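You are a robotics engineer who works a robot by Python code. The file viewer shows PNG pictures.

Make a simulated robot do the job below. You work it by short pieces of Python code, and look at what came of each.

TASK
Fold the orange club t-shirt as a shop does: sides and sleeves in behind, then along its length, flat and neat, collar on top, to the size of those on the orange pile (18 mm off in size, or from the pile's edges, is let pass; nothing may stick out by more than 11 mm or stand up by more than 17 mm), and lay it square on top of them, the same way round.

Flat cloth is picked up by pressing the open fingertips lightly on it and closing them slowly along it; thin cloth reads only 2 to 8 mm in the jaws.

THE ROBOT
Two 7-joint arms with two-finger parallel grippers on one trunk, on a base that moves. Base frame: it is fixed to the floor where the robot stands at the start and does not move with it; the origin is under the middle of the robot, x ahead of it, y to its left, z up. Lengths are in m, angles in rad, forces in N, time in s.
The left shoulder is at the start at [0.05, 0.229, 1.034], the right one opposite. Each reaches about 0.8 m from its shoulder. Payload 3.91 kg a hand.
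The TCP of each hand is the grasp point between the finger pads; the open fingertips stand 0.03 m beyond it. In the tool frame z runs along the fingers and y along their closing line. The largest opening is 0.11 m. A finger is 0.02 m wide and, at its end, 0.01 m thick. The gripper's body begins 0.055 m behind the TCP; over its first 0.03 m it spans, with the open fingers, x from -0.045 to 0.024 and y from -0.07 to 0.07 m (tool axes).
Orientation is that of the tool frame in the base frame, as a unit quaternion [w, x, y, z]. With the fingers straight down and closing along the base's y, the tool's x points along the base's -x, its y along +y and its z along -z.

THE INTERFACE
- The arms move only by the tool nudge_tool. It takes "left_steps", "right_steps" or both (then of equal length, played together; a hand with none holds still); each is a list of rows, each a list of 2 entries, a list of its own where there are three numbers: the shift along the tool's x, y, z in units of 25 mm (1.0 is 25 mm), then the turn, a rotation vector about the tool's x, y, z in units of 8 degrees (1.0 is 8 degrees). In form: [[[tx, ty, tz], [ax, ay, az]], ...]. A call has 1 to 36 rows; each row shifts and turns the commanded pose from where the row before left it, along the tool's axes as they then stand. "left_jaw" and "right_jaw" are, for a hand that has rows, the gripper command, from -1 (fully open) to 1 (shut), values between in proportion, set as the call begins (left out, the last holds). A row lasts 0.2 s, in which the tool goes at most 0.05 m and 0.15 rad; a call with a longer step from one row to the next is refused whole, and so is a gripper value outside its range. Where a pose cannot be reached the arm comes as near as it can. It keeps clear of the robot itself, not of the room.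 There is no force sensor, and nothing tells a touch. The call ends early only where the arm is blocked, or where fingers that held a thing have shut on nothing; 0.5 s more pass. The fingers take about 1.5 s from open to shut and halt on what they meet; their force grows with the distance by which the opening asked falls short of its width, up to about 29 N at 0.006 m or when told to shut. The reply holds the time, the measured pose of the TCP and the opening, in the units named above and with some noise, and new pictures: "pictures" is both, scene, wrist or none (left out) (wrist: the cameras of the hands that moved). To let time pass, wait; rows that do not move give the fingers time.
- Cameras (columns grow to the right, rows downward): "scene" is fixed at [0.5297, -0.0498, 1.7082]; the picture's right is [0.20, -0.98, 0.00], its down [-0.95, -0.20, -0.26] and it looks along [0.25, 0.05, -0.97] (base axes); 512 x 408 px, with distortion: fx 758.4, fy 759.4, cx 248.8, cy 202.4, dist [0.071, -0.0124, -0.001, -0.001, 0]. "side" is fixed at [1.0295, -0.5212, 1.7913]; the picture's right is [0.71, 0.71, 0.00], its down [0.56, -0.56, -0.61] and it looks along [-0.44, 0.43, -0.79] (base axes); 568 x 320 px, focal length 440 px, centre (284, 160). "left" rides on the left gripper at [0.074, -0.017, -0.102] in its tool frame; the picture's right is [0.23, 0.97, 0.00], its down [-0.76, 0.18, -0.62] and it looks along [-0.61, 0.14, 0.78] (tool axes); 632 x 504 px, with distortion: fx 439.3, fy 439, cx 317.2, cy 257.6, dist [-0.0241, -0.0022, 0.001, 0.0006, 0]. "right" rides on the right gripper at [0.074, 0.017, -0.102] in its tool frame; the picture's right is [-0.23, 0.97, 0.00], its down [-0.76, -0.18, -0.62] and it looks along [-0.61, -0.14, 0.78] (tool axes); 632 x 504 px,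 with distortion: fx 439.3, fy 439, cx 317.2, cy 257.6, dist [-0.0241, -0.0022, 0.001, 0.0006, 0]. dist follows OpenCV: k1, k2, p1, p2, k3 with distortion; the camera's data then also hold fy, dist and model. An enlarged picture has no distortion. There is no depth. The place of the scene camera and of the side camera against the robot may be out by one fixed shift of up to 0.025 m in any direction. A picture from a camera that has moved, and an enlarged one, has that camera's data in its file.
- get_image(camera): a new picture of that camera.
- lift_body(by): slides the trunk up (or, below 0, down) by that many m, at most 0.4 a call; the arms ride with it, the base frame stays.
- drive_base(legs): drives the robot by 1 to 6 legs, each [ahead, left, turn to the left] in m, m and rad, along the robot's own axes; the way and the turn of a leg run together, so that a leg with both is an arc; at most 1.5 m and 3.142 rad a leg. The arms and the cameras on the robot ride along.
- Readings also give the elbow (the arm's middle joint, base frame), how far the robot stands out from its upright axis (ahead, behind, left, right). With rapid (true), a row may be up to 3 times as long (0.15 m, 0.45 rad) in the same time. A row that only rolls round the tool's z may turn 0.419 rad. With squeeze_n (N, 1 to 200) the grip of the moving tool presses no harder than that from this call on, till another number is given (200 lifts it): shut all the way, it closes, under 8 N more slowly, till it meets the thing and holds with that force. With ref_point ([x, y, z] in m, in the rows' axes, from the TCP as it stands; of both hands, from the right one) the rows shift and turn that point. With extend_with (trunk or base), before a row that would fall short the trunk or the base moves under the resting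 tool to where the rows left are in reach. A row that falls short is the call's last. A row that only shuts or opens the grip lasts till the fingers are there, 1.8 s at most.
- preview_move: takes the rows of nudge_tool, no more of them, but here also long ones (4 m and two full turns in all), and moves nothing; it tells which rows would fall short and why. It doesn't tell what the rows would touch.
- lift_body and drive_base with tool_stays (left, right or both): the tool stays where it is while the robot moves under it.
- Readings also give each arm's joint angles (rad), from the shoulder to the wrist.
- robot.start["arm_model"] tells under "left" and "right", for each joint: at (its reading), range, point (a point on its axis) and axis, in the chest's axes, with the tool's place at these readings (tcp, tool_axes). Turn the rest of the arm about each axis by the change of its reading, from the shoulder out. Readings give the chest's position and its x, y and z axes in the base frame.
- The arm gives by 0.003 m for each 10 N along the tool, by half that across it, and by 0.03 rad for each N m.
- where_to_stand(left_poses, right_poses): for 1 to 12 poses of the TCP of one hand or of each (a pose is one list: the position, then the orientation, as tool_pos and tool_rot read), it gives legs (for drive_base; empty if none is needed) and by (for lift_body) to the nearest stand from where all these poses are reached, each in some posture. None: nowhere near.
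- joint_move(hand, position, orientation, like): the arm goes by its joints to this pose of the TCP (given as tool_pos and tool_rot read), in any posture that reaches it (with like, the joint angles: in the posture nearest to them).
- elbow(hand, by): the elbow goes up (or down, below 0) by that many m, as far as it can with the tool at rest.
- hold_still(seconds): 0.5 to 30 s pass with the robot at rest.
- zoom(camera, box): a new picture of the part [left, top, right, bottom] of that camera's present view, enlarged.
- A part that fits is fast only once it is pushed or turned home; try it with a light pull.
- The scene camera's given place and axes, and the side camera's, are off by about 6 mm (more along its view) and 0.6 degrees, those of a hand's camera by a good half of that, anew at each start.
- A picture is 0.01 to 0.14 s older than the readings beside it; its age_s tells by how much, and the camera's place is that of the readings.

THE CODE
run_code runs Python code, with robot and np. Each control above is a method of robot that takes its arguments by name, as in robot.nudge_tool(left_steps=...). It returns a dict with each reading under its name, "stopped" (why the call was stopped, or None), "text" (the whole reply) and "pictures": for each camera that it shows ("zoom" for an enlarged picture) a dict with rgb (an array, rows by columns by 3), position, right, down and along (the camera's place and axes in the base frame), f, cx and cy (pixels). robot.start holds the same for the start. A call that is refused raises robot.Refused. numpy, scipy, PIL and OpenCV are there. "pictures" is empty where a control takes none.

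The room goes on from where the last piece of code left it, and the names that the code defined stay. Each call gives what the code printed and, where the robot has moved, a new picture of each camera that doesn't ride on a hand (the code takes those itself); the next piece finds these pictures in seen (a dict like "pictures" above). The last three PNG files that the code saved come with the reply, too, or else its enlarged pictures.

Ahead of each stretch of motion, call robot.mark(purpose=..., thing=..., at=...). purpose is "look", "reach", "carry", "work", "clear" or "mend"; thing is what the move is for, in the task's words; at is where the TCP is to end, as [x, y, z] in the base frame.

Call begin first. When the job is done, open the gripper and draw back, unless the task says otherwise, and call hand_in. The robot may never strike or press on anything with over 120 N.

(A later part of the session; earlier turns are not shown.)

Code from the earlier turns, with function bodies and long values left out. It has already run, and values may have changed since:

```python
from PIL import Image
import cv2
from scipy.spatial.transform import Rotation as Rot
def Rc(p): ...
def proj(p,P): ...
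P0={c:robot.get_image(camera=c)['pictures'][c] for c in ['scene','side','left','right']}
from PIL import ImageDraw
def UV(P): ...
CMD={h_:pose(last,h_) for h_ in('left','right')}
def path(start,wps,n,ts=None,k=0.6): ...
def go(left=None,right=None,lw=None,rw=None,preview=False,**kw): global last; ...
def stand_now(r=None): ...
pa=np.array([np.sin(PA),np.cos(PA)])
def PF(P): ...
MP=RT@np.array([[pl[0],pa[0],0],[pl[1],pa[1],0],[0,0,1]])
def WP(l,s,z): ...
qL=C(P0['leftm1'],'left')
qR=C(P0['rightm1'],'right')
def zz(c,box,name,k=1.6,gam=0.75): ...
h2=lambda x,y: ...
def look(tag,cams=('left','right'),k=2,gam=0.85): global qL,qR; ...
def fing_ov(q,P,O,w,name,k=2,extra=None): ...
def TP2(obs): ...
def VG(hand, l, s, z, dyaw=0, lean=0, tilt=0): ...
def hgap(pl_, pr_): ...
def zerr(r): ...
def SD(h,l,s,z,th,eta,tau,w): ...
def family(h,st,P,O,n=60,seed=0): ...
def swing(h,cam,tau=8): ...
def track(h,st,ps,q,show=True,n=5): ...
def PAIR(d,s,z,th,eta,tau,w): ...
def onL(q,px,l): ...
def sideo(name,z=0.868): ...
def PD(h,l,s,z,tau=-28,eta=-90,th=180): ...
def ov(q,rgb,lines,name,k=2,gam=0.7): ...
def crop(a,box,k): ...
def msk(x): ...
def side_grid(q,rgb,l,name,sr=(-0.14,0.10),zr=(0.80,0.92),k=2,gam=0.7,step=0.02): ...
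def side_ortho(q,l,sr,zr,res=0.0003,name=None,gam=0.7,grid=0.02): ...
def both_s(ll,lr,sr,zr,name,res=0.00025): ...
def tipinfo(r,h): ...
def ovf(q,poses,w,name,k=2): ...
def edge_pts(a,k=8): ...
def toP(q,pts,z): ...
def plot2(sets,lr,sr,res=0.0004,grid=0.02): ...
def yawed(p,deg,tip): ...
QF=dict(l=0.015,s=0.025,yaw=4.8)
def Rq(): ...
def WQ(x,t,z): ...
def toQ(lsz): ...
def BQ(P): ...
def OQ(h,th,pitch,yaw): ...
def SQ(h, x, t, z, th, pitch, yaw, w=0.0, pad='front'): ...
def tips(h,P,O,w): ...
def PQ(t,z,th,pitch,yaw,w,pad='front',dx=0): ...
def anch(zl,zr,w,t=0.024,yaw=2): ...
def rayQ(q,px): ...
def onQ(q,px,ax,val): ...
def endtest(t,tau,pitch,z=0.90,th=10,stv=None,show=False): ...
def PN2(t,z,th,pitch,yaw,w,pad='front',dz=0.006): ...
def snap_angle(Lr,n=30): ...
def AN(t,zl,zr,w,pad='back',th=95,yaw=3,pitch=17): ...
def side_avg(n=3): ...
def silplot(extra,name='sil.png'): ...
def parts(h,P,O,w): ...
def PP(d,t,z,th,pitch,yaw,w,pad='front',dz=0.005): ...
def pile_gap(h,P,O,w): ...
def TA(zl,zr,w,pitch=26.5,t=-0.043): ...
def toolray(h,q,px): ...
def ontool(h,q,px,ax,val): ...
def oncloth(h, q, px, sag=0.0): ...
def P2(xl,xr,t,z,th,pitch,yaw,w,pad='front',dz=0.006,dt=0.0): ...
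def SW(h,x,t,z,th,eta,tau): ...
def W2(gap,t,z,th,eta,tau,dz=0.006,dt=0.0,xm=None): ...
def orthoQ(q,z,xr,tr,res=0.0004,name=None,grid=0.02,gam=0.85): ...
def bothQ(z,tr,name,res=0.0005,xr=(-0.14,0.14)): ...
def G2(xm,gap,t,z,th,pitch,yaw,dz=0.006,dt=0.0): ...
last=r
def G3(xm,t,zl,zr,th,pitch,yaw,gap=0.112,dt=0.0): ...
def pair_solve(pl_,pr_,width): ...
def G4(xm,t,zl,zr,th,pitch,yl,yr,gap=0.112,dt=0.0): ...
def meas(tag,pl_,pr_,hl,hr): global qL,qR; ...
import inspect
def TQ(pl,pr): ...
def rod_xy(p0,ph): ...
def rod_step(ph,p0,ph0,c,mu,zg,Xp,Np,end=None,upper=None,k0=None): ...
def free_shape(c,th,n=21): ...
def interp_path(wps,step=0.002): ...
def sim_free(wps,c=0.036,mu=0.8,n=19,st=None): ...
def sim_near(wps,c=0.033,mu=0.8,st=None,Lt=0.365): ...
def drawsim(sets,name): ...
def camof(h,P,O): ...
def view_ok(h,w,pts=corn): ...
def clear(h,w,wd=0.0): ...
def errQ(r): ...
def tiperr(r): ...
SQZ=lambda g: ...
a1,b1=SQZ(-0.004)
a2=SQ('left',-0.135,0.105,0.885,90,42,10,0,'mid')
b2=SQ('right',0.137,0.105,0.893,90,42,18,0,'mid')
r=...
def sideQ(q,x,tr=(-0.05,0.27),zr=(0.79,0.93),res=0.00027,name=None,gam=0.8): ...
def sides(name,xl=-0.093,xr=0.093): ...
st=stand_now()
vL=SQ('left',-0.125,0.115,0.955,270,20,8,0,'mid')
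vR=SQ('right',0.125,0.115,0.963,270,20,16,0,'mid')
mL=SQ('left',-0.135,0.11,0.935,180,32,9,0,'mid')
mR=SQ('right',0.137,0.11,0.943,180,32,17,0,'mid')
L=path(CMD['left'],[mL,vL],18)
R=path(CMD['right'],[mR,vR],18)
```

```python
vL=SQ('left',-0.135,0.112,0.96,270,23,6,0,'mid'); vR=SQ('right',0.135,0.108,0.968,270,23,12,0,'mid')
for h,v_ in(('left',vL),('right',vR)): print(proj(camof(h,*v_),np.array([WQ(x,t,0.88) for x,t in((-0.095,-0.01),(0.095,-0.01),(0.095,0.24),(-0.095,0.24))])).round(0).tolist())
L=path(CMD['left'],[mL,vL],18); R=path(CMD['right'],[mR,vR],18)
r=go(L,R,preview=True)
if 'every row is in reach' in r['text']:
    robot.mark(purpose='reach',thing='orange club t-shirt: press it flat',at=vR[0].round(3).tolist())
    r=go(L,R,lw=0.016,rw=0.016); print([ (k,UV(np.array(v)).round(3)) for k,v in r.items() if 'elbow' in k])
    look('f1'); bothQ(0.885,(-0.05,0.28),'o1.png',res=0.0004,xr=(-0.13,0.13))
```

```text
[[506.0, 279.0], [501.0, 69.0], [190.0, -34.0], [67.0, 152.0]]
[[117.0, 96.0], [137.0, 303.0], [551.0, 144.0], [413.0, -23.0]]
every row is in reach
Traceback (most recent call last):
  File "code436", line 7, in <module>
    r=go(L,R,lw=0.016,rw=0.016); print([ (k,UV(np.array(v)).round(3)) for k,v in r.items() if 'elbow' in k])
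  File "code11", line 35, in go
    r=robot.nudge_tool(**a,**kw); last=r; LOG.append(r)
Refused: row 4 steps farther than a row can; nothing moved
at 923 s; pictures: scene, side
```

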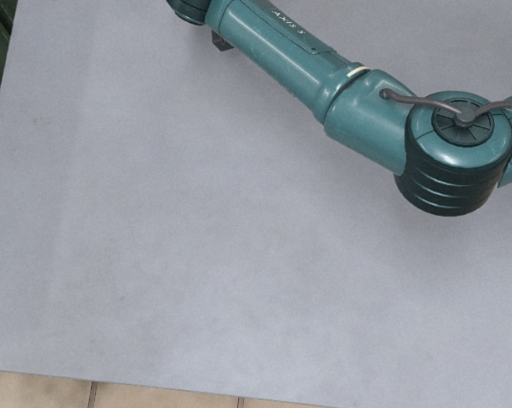

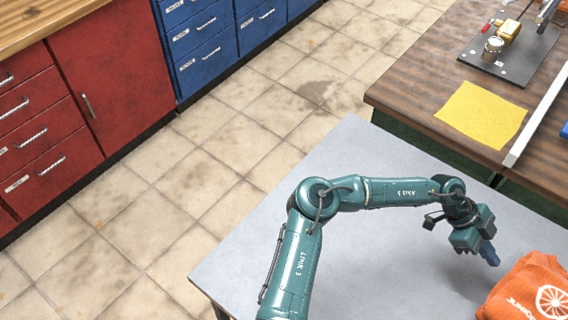

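```python
def maxstep(s,rows):
    ps=[s]+rows; return max(np.linalg.norm(a[0]-b[0]) for a,b in zip(ps,ps[1:])),max(Rot.from_matrix(a[1].T@b[1]).magnitude() for a,b in zip(ps,ps[1:]))
def both(wl,wr,n,k=0.6):
    while True:
        L=path(CMD['left'],wl,n,k=k) if wl else None; R=path(CMD['right'],wr,n,k=k) if wr else None
        m=[maxstep(CMD[h],x) for h,x in(('left',L),('right',R)) if x]
        if all(a<0.048 and b<0.146 for a,b in m): return L,R
        n+=1
vL=SQ('left',-0.135,0.114,0.96,270,21.5,6,0,'mid'); vR=SQ('right',0.135,0.110,0.968,270,21.5,12,0,'mid')
L,R=both([mL,vL],[mR,vR],18,k=0.3); print(len(L))
r=go(L,R,preview=True)
if 'every row is in reach' in r['text']:
    robot.mark(purpose='reach',thing='orange club t-shirt: press it flat',at=vR[0].round(3).tolist())
    r=go(L,R,lw=0.016,rw=0.016); print([ (k,UV(np.array(v)).round(3)) for k,v in r.items() if 'elbow' in k])
    look('f1'); bothQ(0.885,(-0.05,0.28),'o1.png',res=0.0004,xr=(-0.13,0.13))
```

```text
27
every row is in reach
left uvz [0.5269 0.4348 0.9709] err mm [ 0.6  2.1 -0.1] rot 0.3 w 0.016 q [ 1.31  0.7  -1.16  1.11 -0.76  1.16 -1.25]
right uvz [0.8462 0.3784 0.9783] err mm [-0.8 -0.5 -0.7] rot 0.2 w 0.016 q [ 1.4   0.7  -1.32  1.04 -0.62  1.16 -1.33]
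t 929.1 stopped None chest [ 0.5613 -0.1914  1.0691]
["left joints allow a turn about the tool's z of: [1.745, -4.887]", "right joints allow a turn about the tool's z of: [4.887, -1.745]"]
[('left_elbow', array([0.212, 0.177, 1.012])), ('right_elbow', array([1.027, 0.017, 1.033]))]
at 929 s; pictures: scene, side, left.png, right.png, o1.png
```

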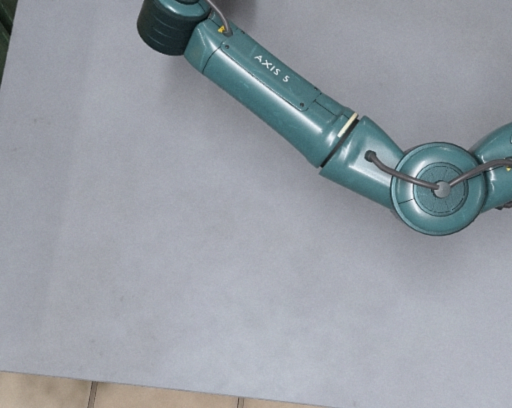

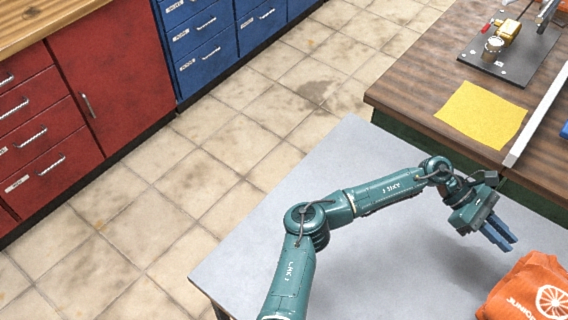

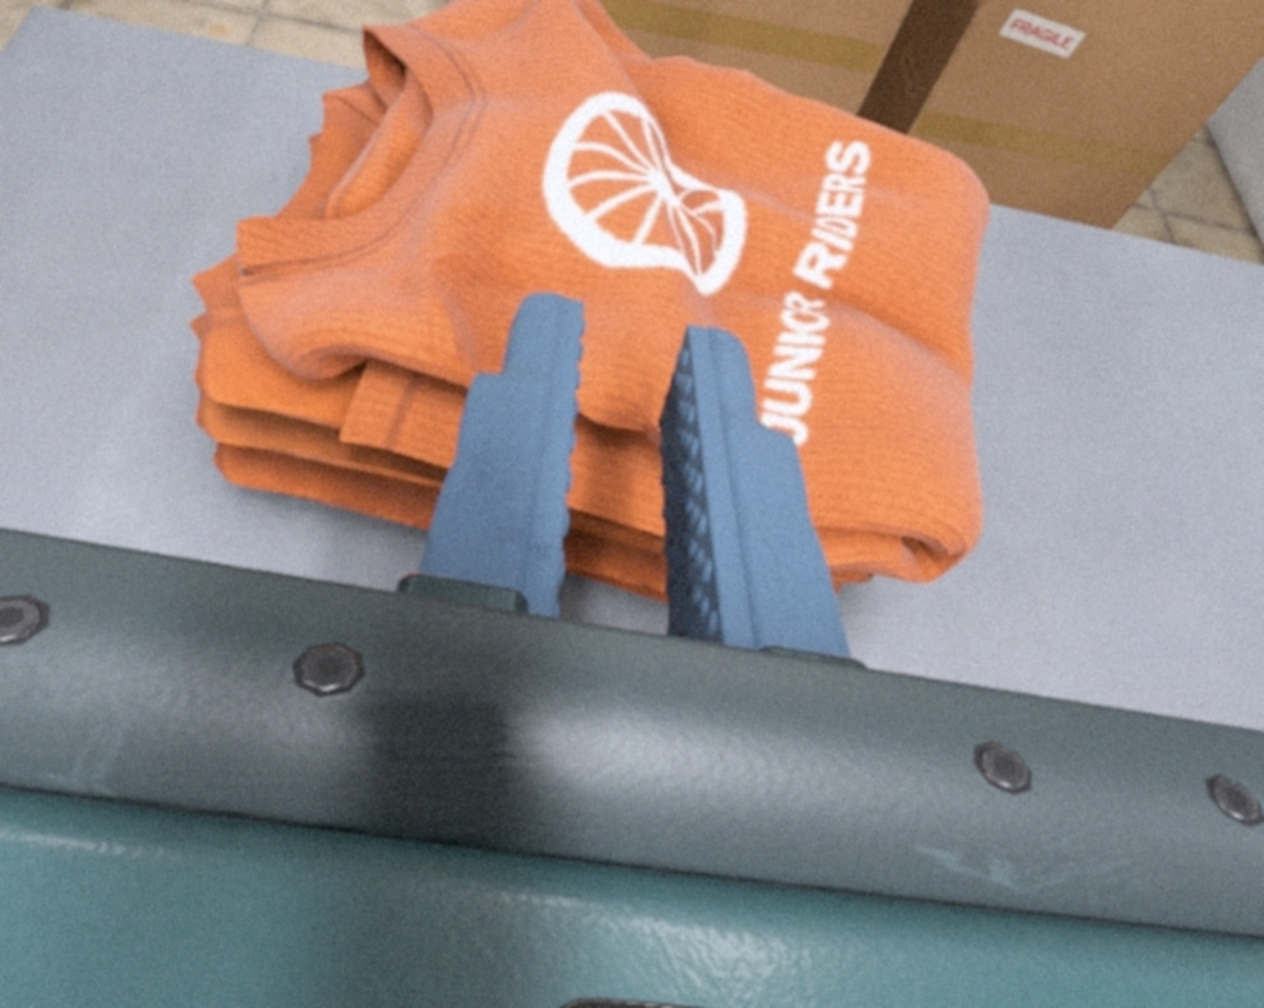

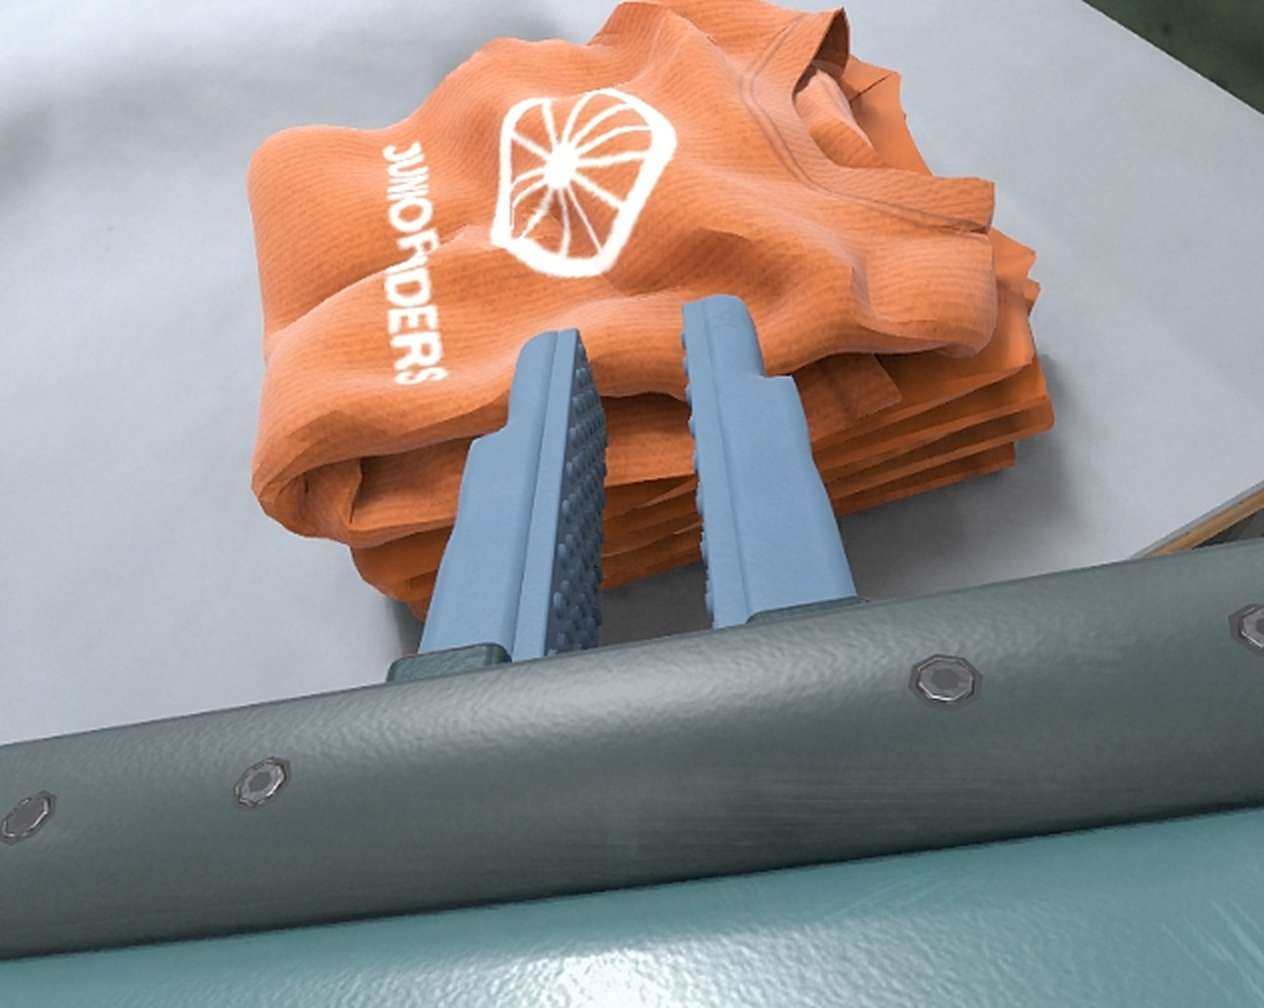

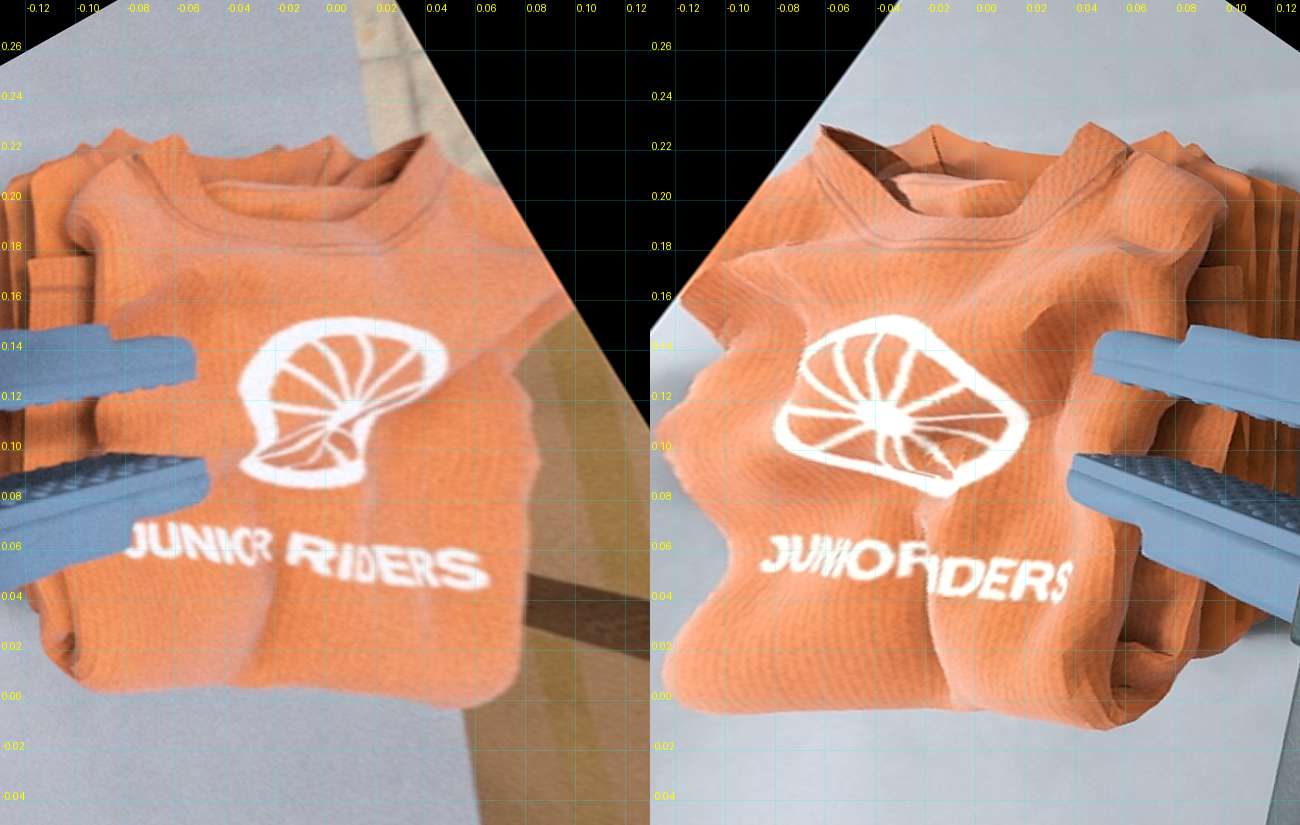

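```python
for nm,a,b in [('hub',(657,183),(563,163)),('myLtip',(238,220),(845,10)),('myRtip',(365,27),(993,182)),('pileLtip',(192,276),(900,75)),('pileRtip',(323,95),(1034,252)),('S',(853,150),(422,378)),('J',(790,435),(395,152)),('rim far',(547,185),(672,135)),('rim near',(742,225),(497,215)),('neck mid',(430,150),(808,140))]:
    print(nm,TQ(a,b))
print(BQ(qL['position']),BQ(qR['position']))
```

```text
hub (array([-0.0133,  0.1151,  0.9021]), [0.0018, 0.0018])
myLtip (array([-0.0583,  0.2285,  0.8849]), [0.0015, 0.0015])
myRtip (array([0.0453, 0.2298, 0.8832]), [0.0024, 0.0024])
pileLtip (array([-0.0556,  0.2498,  0.8515]), [0.0015, 0.0015])
pileRtip (array([0.048 , 0.2481, 0.848 ]), [0.002, 0.002])
S (array([0.0456, 0.0522, 0.8942]), [0.0016, 0.0016])
J (array([-0.0779,  0.0591,  0.8858]), [0.0027, 0.0027])
rim far (array([-0.0178,  0.1497,  0.8933]), [0.0011, 0.0011])
rim near (array([-0.0108,  0.0874,  0.8947]), [0.0004, 0.0004])
neck mid (array([-0.004 ,  0.1908,  0.8818]), [0.002, 0.002])
[-0.23318078  0.1202267   1.07618369] [0.23254298 0.1050406  1.08400685]
at 929 s; pictures: none, as the robot has not moved
```

```python
a=orthoQ(qL,0.848,(-0.15,-0.02),(-0.04,0.28),0.0003); b=orthoQ(qR,0.856,(0.02,0.15),(-0.04,0.28),0.0003)
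c=Image.new('RGB',(a.width+b.width,a.height)); c.paste(a,(0,0)); c.paste(b,(a.width,0)); c.save('o1.png')
```

```text
at 929 s; pictures: o1.png
```

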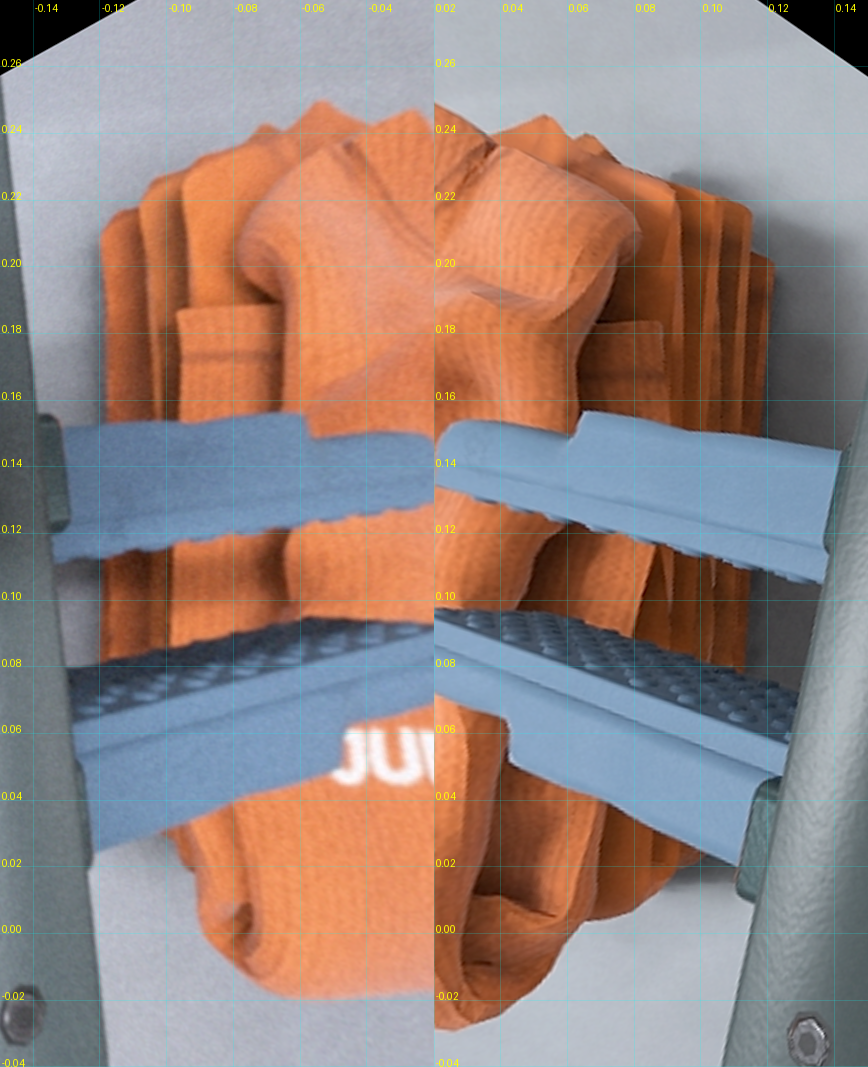

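```python
QF.update(l=-0.010,s=0.014,yaw=-2.0)
ZR=0.009
def bar(h,x,t,z,pitch=6,yaw=3): return SQ(h,x,t,z+(ZR if h=='right' else 0),270,pitch,yaw,0,'mid')
pl=[bar('left',-0.05,0.098,0.94,11,3),bar('left',-0.028,0.095,0.912,6,2),bar('left',-0.031,0.103,0.876,6,2)]
pr=[bar('right',0.05,0.098,0.94,11,6),bar('right',0.024,0.095,0.912,6,3),bar('right',0.034,0.103,0.876,6,3)]
for a,b in zip(pl,pr): print(clear('left',a,0.01),clear('right',b,0.01))
st=stand_now()
for h,p in(('left',pl),('right',pr)): track(h,st,[CMD[h]]+p,np.array(last[h+'_joint angles']))
L,R=both(pl,pr,14); r=go(L,R,preview=True)
```

```text
Traceback (most recent call last):
  File "code440", line 3, in bar
    def bar(h,x,t,z,pitch=6,yaw=3): return SQ(h,x,t,z+(ZR if h=='right' else 0),270,pitch,yaw,0,'mid')
                                           ~~^^^^^^^^^^^^^^^^^^^^^^^^^^^^^^^^^^^^^^^^^^^^^^^^^^^^^^^^^
  File "code362", line 18, in SQ
    return (WQ(x,t,z)+sg*yb*w/2-O[:,2]*0.03,O)
            ~~^^^^^^^
  File "code362", line 5, in WQ
    p=Rq()@np.array([x,t,0.]); return WP(QF['l']+p[0],QF['s']+p[1],z)
                                      ~~^^^^^^^^^^^^^^^^^^^^^^^^^^^^^
  File "code252", line 2, in WP
    def WP(l,s,z): c=PN+s*pa+l*pl; return W(c[0],c[1],z)
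                             ~^~~
TypeError: can't multiply sequence by non-int of type 'numpy.float64'
at 929 s; pictures: none, as the robot has not moved
```

```python
pl=np.array([pa[1],-pa[0]])
print(WP(1,0,0)-WP(0,0,0),MP[:,0],WP(0,1,0)-WP(0,0,0),MP[:,1], PF(UV(WP(0.05,0.07,0.8))))
names=[k for k,v in list(globals().items()) if inspect.isfunction(v)]
used=set()
for k in names:
    try: used|=set(globals()[k].__code__.co_names)
    except: pass
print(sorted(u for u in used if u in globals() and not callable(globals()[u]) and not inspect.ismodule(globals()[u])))
```

```text
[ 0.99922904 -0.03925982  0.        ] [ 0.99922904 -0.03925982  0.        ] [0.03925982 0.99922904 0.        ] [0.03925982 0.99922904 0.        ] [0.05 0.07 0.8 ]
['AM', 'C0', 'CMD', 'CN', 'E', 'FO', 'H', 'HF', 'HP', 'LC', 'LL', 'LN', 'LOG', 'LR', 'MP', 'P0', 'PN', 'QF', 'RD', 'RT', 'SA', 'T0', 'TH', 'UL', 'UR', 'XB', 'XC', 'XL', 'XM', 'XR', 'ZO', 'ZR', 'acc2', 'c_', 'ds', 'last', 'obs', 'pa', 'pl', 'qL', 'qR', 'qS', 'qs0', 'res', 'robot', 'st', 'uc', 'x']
at 929 s; pictures: none, as the robot has not moved
```

```python
def fm(d): return {k:float(v) for k,v in d.items()}
wl=[bar('left',-0.05,0.098,0.94,11,3),bar('left',-0.028,0.095,0.912,6,2),bar('left',-0.031,0.103,0.876,6,2)]
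wr=[bar('right',0.05,0.098,0.94,11,6),bar('right',0.026,0.095,0.912,6,3),bar('right',0.035,0.103,0.876,6,3)]
for a,b in zip(wl,wr): print(fm(clear('left',a,0.01)),fm(clear('right',b,0.01)))
st=stand_now()
for h,p in(('left',wl),('right',wr)): track(h,st,[CMD[h]]+p,np.array(last[h+'_joint angles']))
L,R=both(wl,wr,14); r=go(L,R,preview=True)
```

```text
{'cam_z': 1.022, 'body_x': 0.125, 'body_z': 0.912, 'fin_x': 0.0478, 'fin_z': 0.93} {'cam_z': 1.031, 'body_x': 0.121, 'body_z': 0.921, 'fin_x': 0.0476, 'fin_z': 0.939}
{'cam_z': 0.982, 'body_x': 0.108, 'body_z': 0.876, 'fin_x': 0.0268, 'fin_z': 0.902} {'cam_z': 0.991, 'body_x': 0.104, 'body_z': 0.885, 'fin_x': 0.0247, 'fin_z': 0.911}
{'cam_z': 0.946, 'body_x': 0.111, 'body_z': 0.84, 'fin_x': 0.0298, 'fin_z': 0.866} {'cam_z': 0.955, 'body_x': 0.113, 'body_z': 0.849, 'fin_x': 0.0337, 'fin_z': 0.875}
     0.0 [ 1.19  0.51 -1.09  1.01 -0.67  1.12 -1.42] elb [0.26 0.19 0.97]
     0.0 [ 1.11  0.44 -1.05  0.93 -0.62  1.13 -1.54] elb [0.29 0.18 0.95]
     0.0 [ 1.09  0.37 -1.05  0.77 -0.62  1.2  -1.64] elb [0.31 0.18 0.94]
     0.0 [ 1.27  0.55 -1.25  1.02 -0.53  1.07 -1.45] elb [0.99 0.04 0.99]
     0.0 [ 1.19  0.44 -1.2   0.9  -0.47  1.13 -1.59] elb [0.96 0.05 0.97]
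     0.0 [ 1.16  0.38 -1.2   0.73 -0.47  1.22 -1.69] elb [0.95 0.06 0.96]
every row is in reach
at 929 s; pictures: scene, side
```

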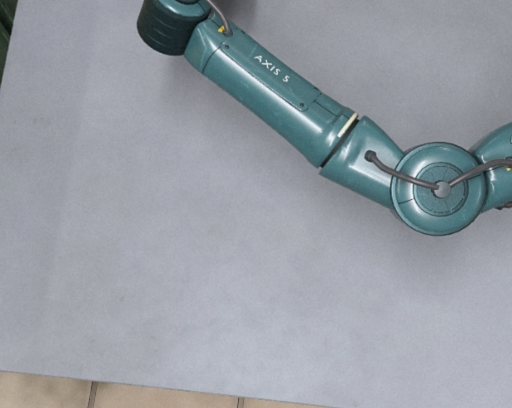

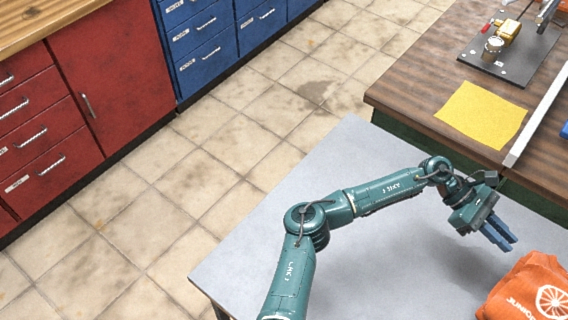

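```python
wl[-1]=bar('left',-0.031,0.103,0.878,6,2); wr[-1]=bar('right',0.035,0.103,0.878,6,3)
L,R=both(wl,wr,15)
robot.mark(purpose='work',thing='orange club t-shirt: press it flat',at=wr[-1][0].round(3).tolist())
r=go(L,R,lw=0.012,rw=0.012); print(tiperr(r)); print([ (k,UV(np.array(v)).round(3)) for k,v in r.items() if 'elbow' in k])
look('f2'); qZ=zz('side',[468,220,568,320],'side.png',k=1.6)
```

```text
left uvz [0.6242 0.4242 0.882 ] err mm [0.7 0.7 0.9] rot 0.2 w 0.012 q [ 1.09  0.36 -1.03  0.75 -0.63  1.21 -1.64]
right uvz [0.7454 0.3994 0.8913] err mm [-1.6 -1.2  1.2] rot 0.1 w 0.012 q [ 1.15  0.38 -1.17  0.75 -0.5   1.21 -1.67]
t 932.6 stopped None chest [ 0.5611 -0.1919  1.0692]
["left joints allow a turn about the tool's z of: [1.396, -5.061]", "right joints allow a turn about the tool's z of: [5.061, -1.396]"]
{'left': [0.5, 0.7, 0.9], 'right': [-1.3, -1.5, 1.2]}
[('left_elbow', array([0.309, 0.184, 0.941])), ('right_elbow', array([0.946, 0.06 , 0.957]))]
side.png (908, 512)
at 936 s; pictures: scene, side, left.png, right.png, side.png
```

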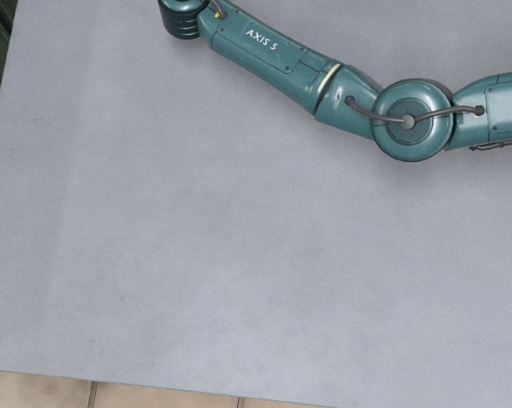

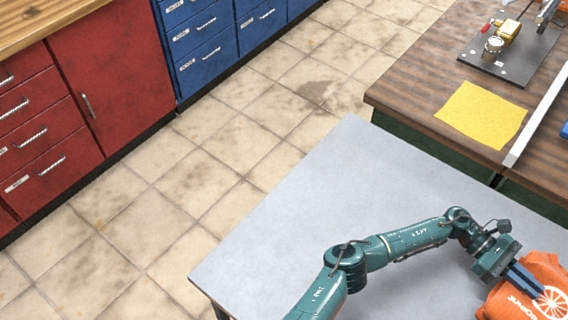

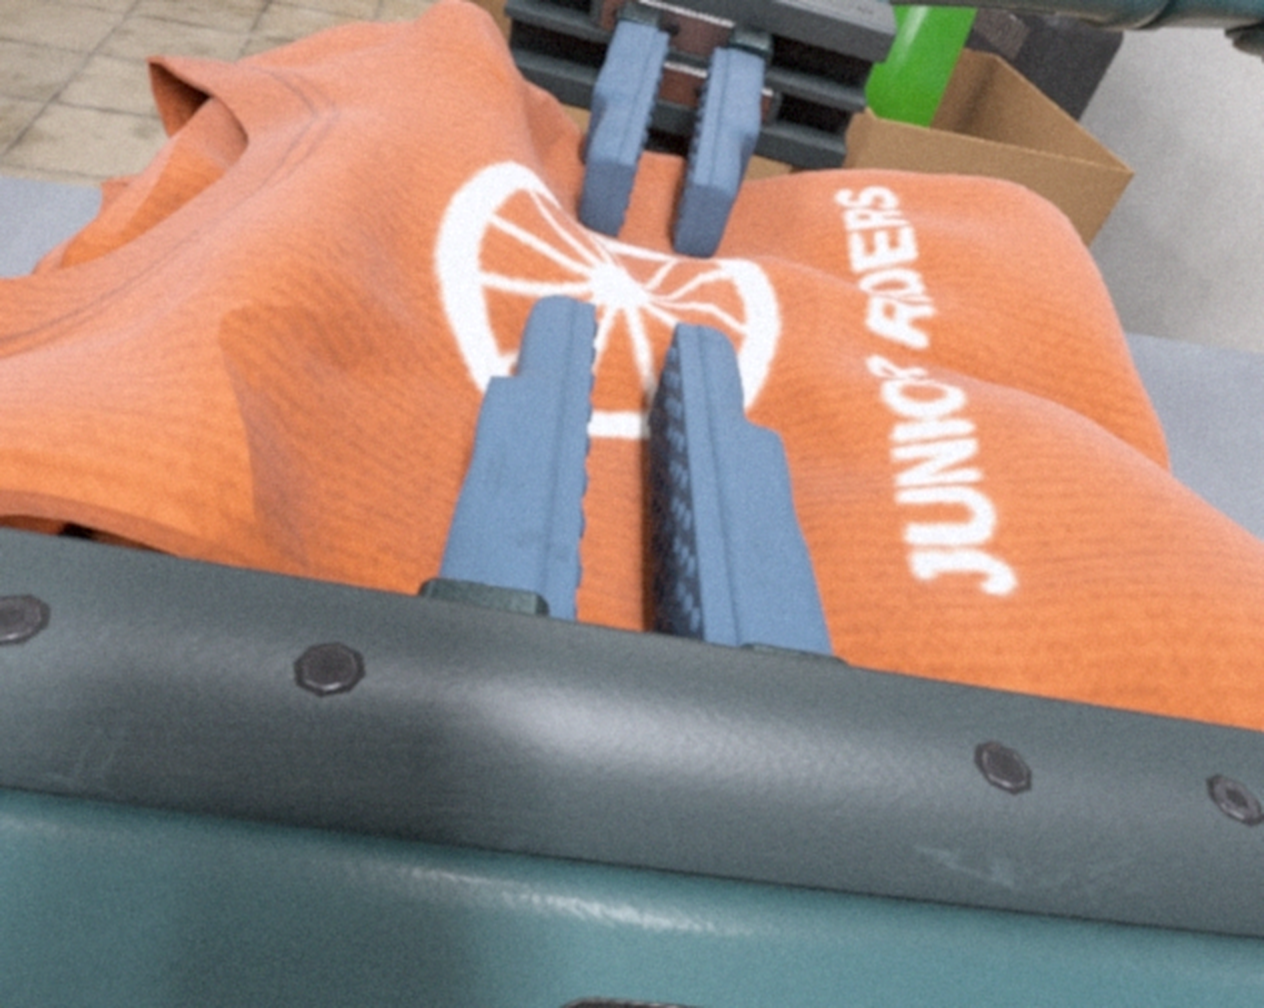

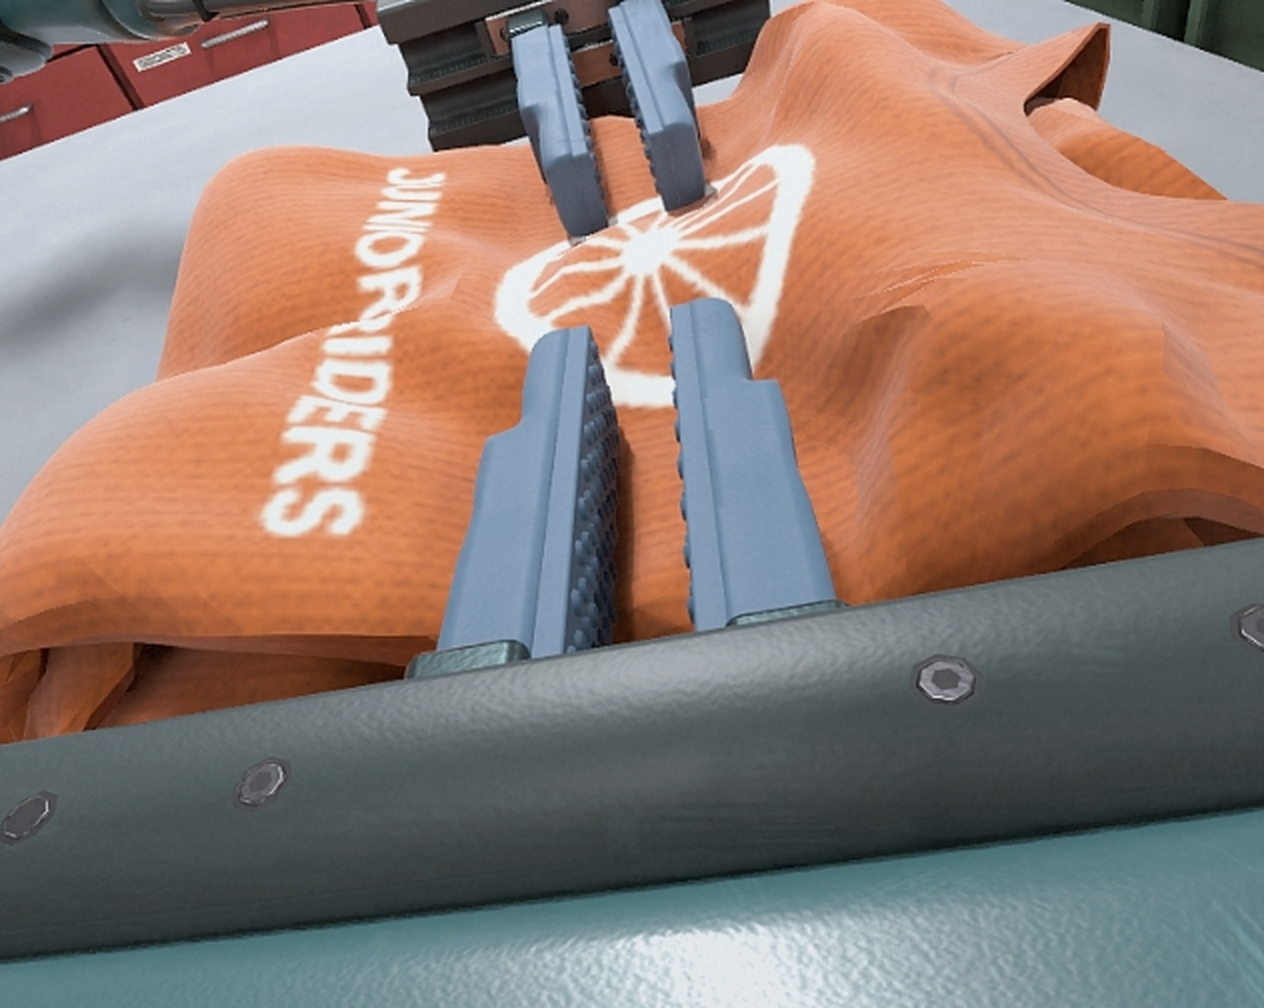

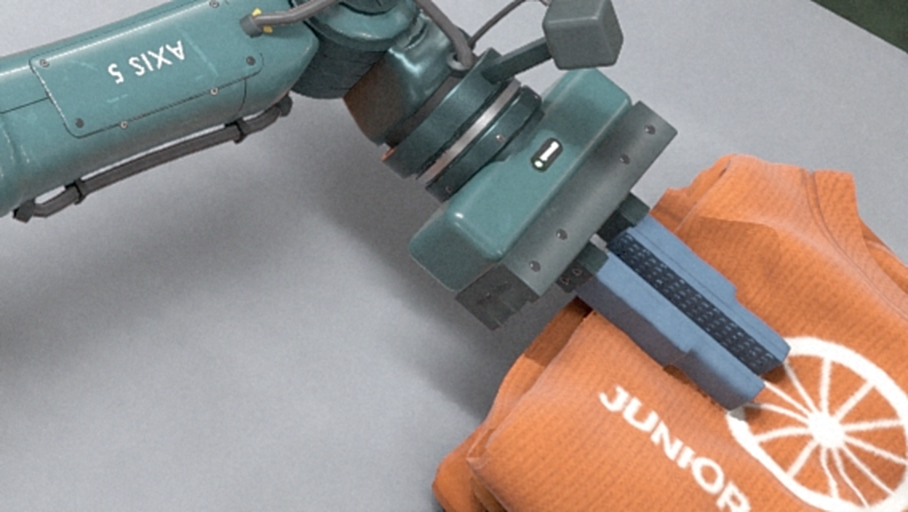

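```python
wl=[bar('left',-0.031,0.106,0.905,6,2),bar('left',-0.031,0.135,0.918,6,4)]
wr=[bar('right',0.035,0.106,0.905,6,3),bar('right',0.030,0.135,0.918,6,6)]
L,R=both(wl,wr,6); r=go(L,R); print(tiperr(r))
look('f3'); qZ=zz('side',[468,220,568,320],'side.png',k=1.6)
```

```text
left uvz [0.6295 0.4553 0.9207] err mm [ 0.4  1.4 -0.4] rot 0.3 w 0.012 q [ 1.2   0.28 -1.02  0.59 -0.65  1.26 -1.6 ]
right uvz [0.7464 0.4307 0.9298] err mm [-1.1 -0.6 -0.3] rot 0.3 w 0.012 q [ 1.25  0.3  -1.16  0.61 -0.51  1.23 -1.62]
t 941.4 stopped None chest [ 0.5612 -0.1914  1.0691]
["left joints allow a turn about the tool's z of: [1.396, -4.887]", "right joints allow a turn about the tool's z of: [4.887, -1.396]"]
{'left': [0.1, 1.3, -0.4], 'right': [-0.9, -1.0, -0.4]}
side.png (908, 512)
at 941 s; pictures: scene, side, left.png, right.png, side.png
```

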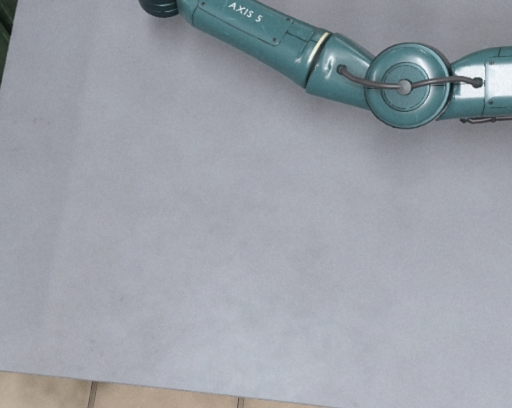

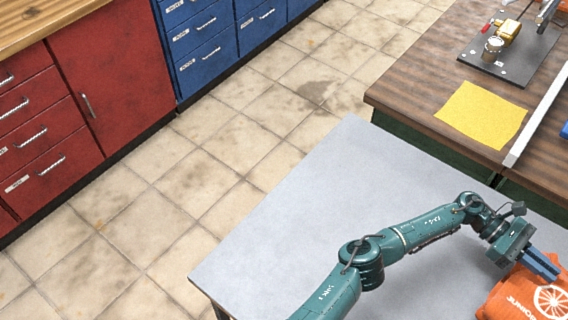

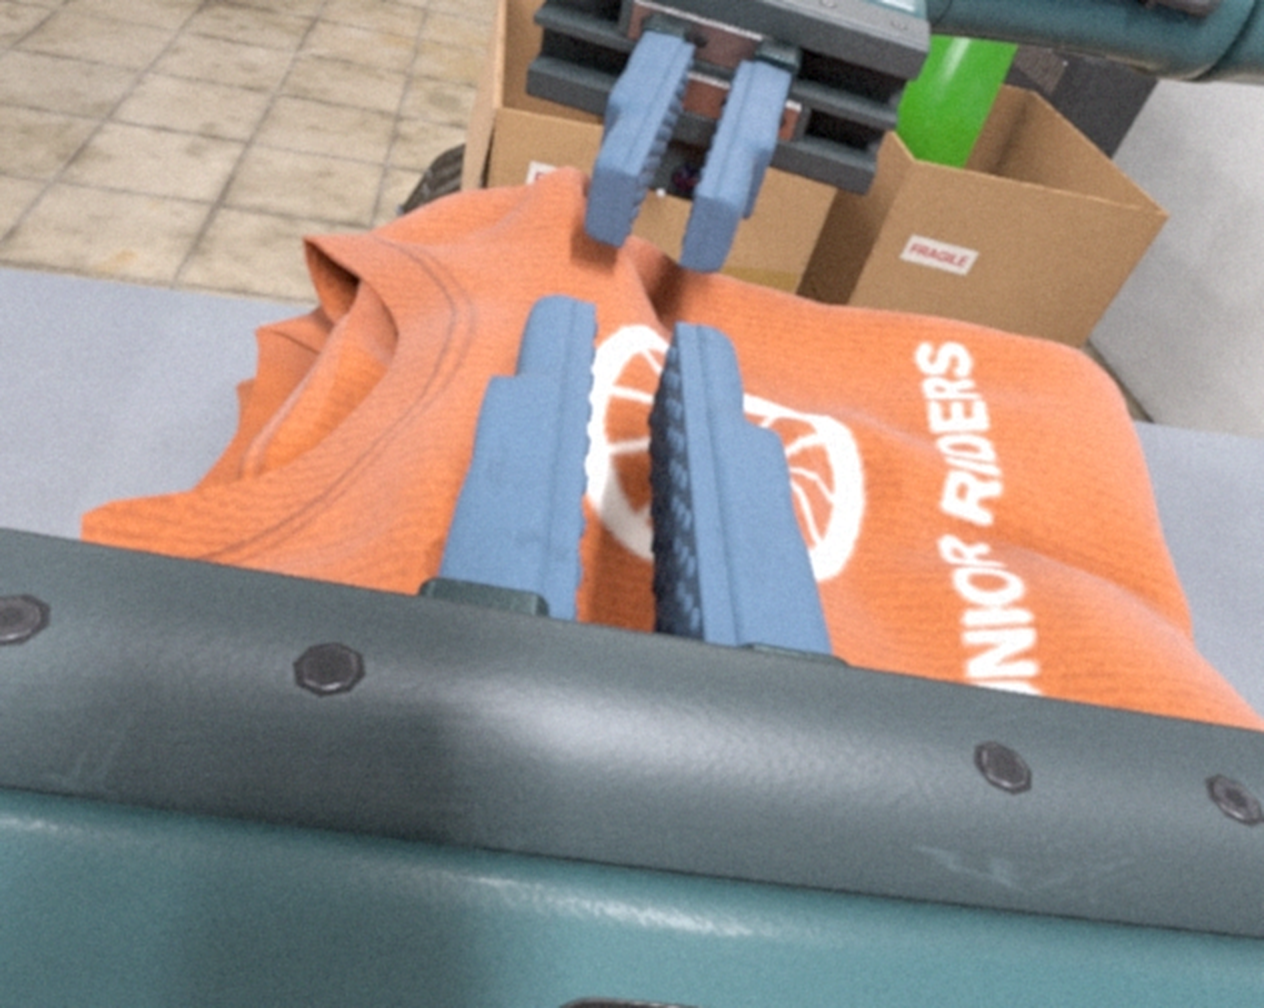

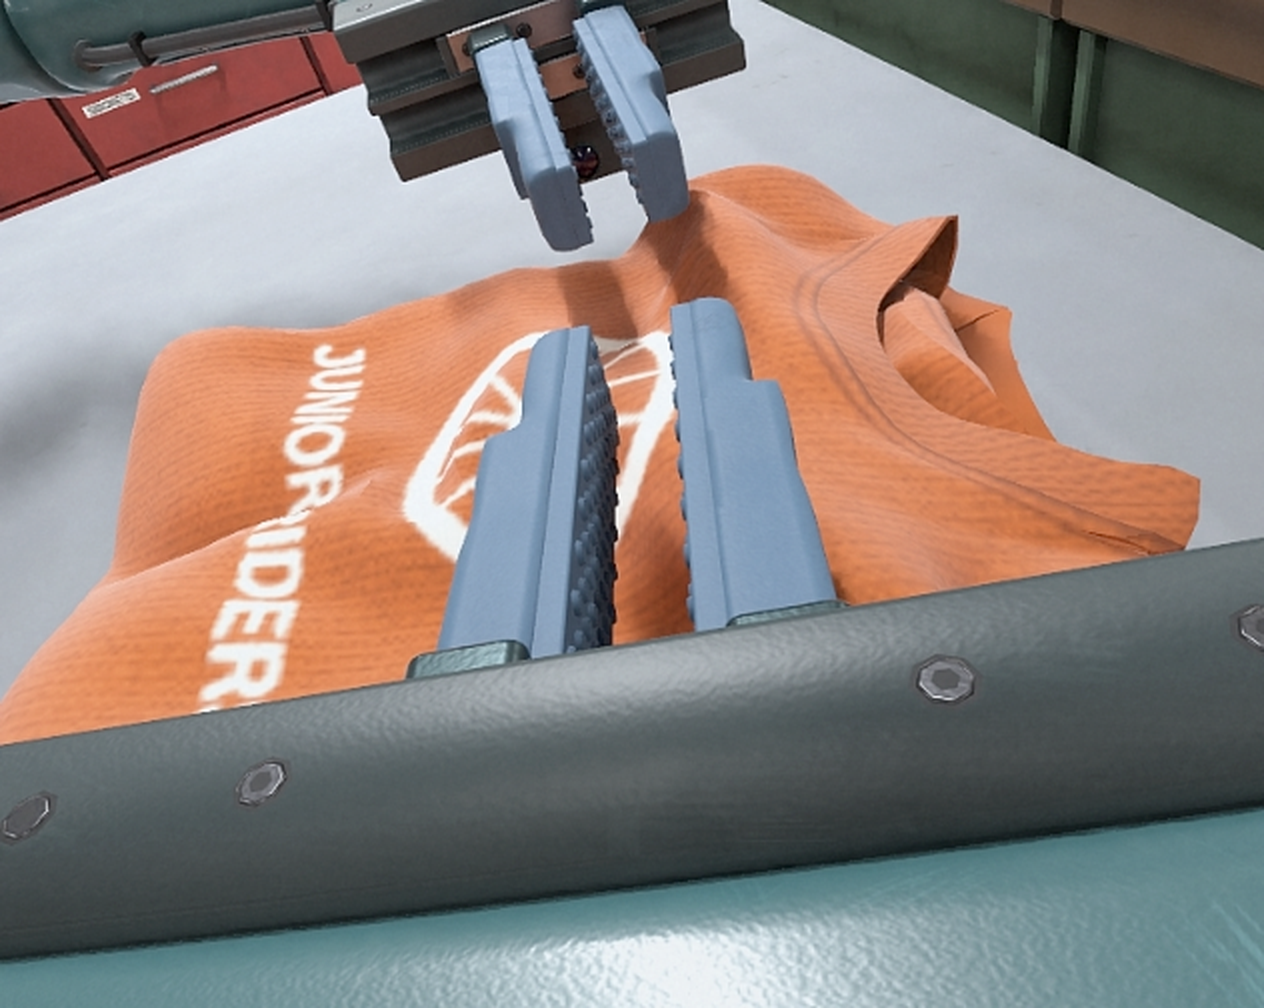

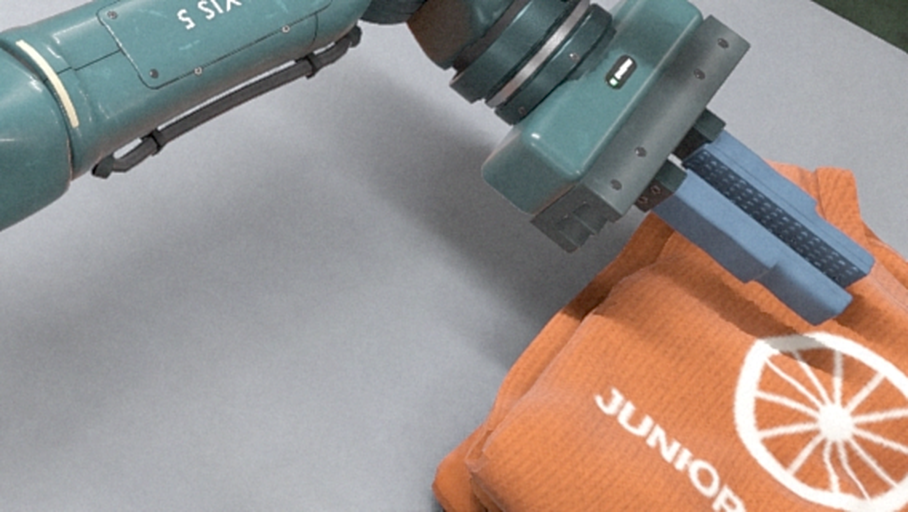

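```python
wl=[bar('left',-0.031,0.143,0.900,6,5),bar('left',-0.033,0.157,0.884,6,7),bar('left',-0.034,0.162,0.8775,6,8)]
wr=[bar('right',0.031,0.143,0.900,6,7),bar('right',0.035,0.157,0.884,6,9),bar('right',0.037,0.162,0.8775,6,10)]
for a,b in zip(wl,wr): print(fm(clear('left',a,0.01)),fm(clear('right',b,0.01)))
L,R=both(wl,wr,8); r=go(L,R,preview=True)
if 'every row is in reach' in r['text']:
    r=go(L,R); print(tiperr(r))
    look('f4'); qZ=zz('side',[468,220,568,320],'side.png',k=1.6)
```

```text
{'cam_z': 0.97, 'body_x': 0.107, 'body_z': 0.864, 'fin_x': 0.0295, 'fin_z': 0.89} {'cam_z': 0.979, 'body_x': 0.104, 'body_z': 0.873, 'fin_x': 0.0294, 'fin_z': 0.899}
{'cam_z': 0.954, 'body_x': 0.106, 'body_z': 0.848, 'fin_x': 0.0314, 'fin_z': 0.874} {'cam_z': 0.963, 'body_x': 0.105, 'body_z': 0.857, 'fin_x': 0.0332, 'fin_z': 0.883}
{'cam_z': 0.948, 'body_x': 0.105, 'body_z': 0.842, 'fin_x': 0.0323, 'fin_z': 0.868} {'cam_z': 0.957, 'body_x': 0.106, 'body_z': 0.851, 'fin_x': 0.0351, 'fin_z': 0.877}
left hand would fall short: row 6, 8 (row 6: the arm is stretched; short by 0.004 m and 0.0 rad; the last pose is in reach with the trunk moved by -0.05 m; with extend_with the robot looks for a place from which the rows are in reach)
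right hand would fall short: row 8 (row 8: the arm is stretched; short by 0.005 m and 0.0 rad; the last pose is in reach with the trunk moved by -0.05 m; with extend_with the robot looks for a place from which the rows are in reach)
at 941 s; pictures: scene, side
```

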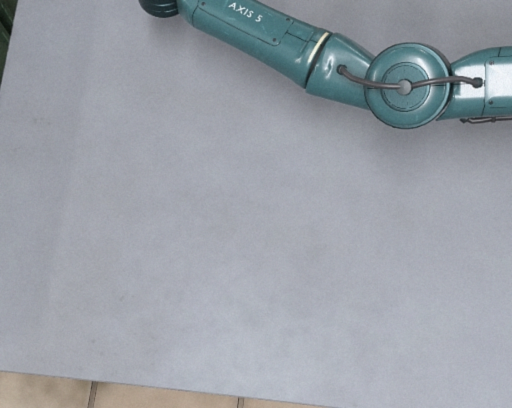

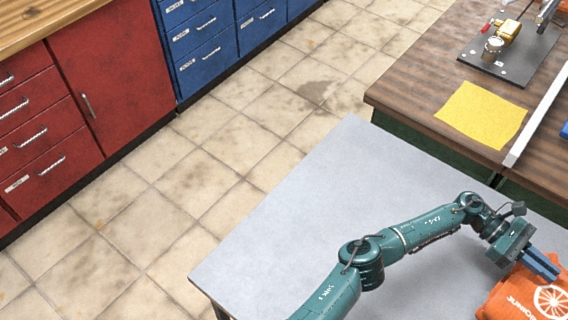

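```python
wl=[bar('left',-0.036,0.146,0.900,6,9),bar('left',-0.039,0.160,0.884,6,12),bar('left',-0.040,0.165,0.8775,6,13)]
wr=[bar('right',0.037,0.146,0.900,6,11),bar('right',0.041,0.160,0.884,6,14),bar('right',0.043,0.165,0.8775,6,15)]
for a,b in zip(wl,wr): print(fm(clear('left',a,0.01)),fm(clear('right',b,0.01)))
L,R=both(wl,wr,8); r=go(L,R,preview=True)
if 'every row is in reach' in r['text']:
    r=go(L,R); print(tiperr(r))
    look('f4'); qZ=zz('side',[468,220,568,320],'side.png',k=1.6)
```

```text
{'cam_z': 0.97, 'body_x': 0.106, 'body_z': 0.864, 'fin_x': 0.0342, 'fin_z': 0.89} {'cam_z': 0.979, 'body_x': 0.104, 'body_z': 0.873, 'fin_x': 0.035, 'fin_z': 0.899}
{'cam_z': 0.954, 'body_x': 0.105, 'body_z': 0.848, 'fin_x': 0.0369, 'fin_z': 0.874} {'cam_z': 0.963, 'body_x': 0.104, 'body_z': 0.857, 'fin_x': 0.0385, 'fin_z': 0.883}
{'cam_z': 0.948, 'body_x': 0.104, 'body_z': 0.842, 'fin_x': 0.0378, 'fin_z': 0.868} {'cam_z': 0.957, 'body_x': 0.104, 'body_z': 0.851, 'fin_x': 0.0403, 'fin_z': 0.877}
every row is in reach
left uvz [0.6258 0.4812 0.8802] err mm [ 0.3  0.8 -0.4] rot 0.4 w 0.0121 q [ 1.16  0.23 -0.99  0.47 -0.64  1.16 -1.7 ]
right uvz [0.7614 0.4531 0.8919] err mm [-2.5 -1.1  2.3] rot 0.6 w 0.0121 q [ 1.19  0.27 -1.12  0.51 -0.51  1.13 -1.7 ]
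t 943.9 stopped None chest [ 0.5612 -0.1923  1.0692]
["left joints allow a turn about the tool's z of: [1.222, -4.887]", "right joints allow a turn about the tool's z of: [4.887, -1.396]"]
{'left': [0.2, 0.7, -0.3], 'right': [-2.4, -1.8, 2.5]}
side.png (908, 512)
at 948 s; pictures: scene, side, left.png, right.png, side.png
```

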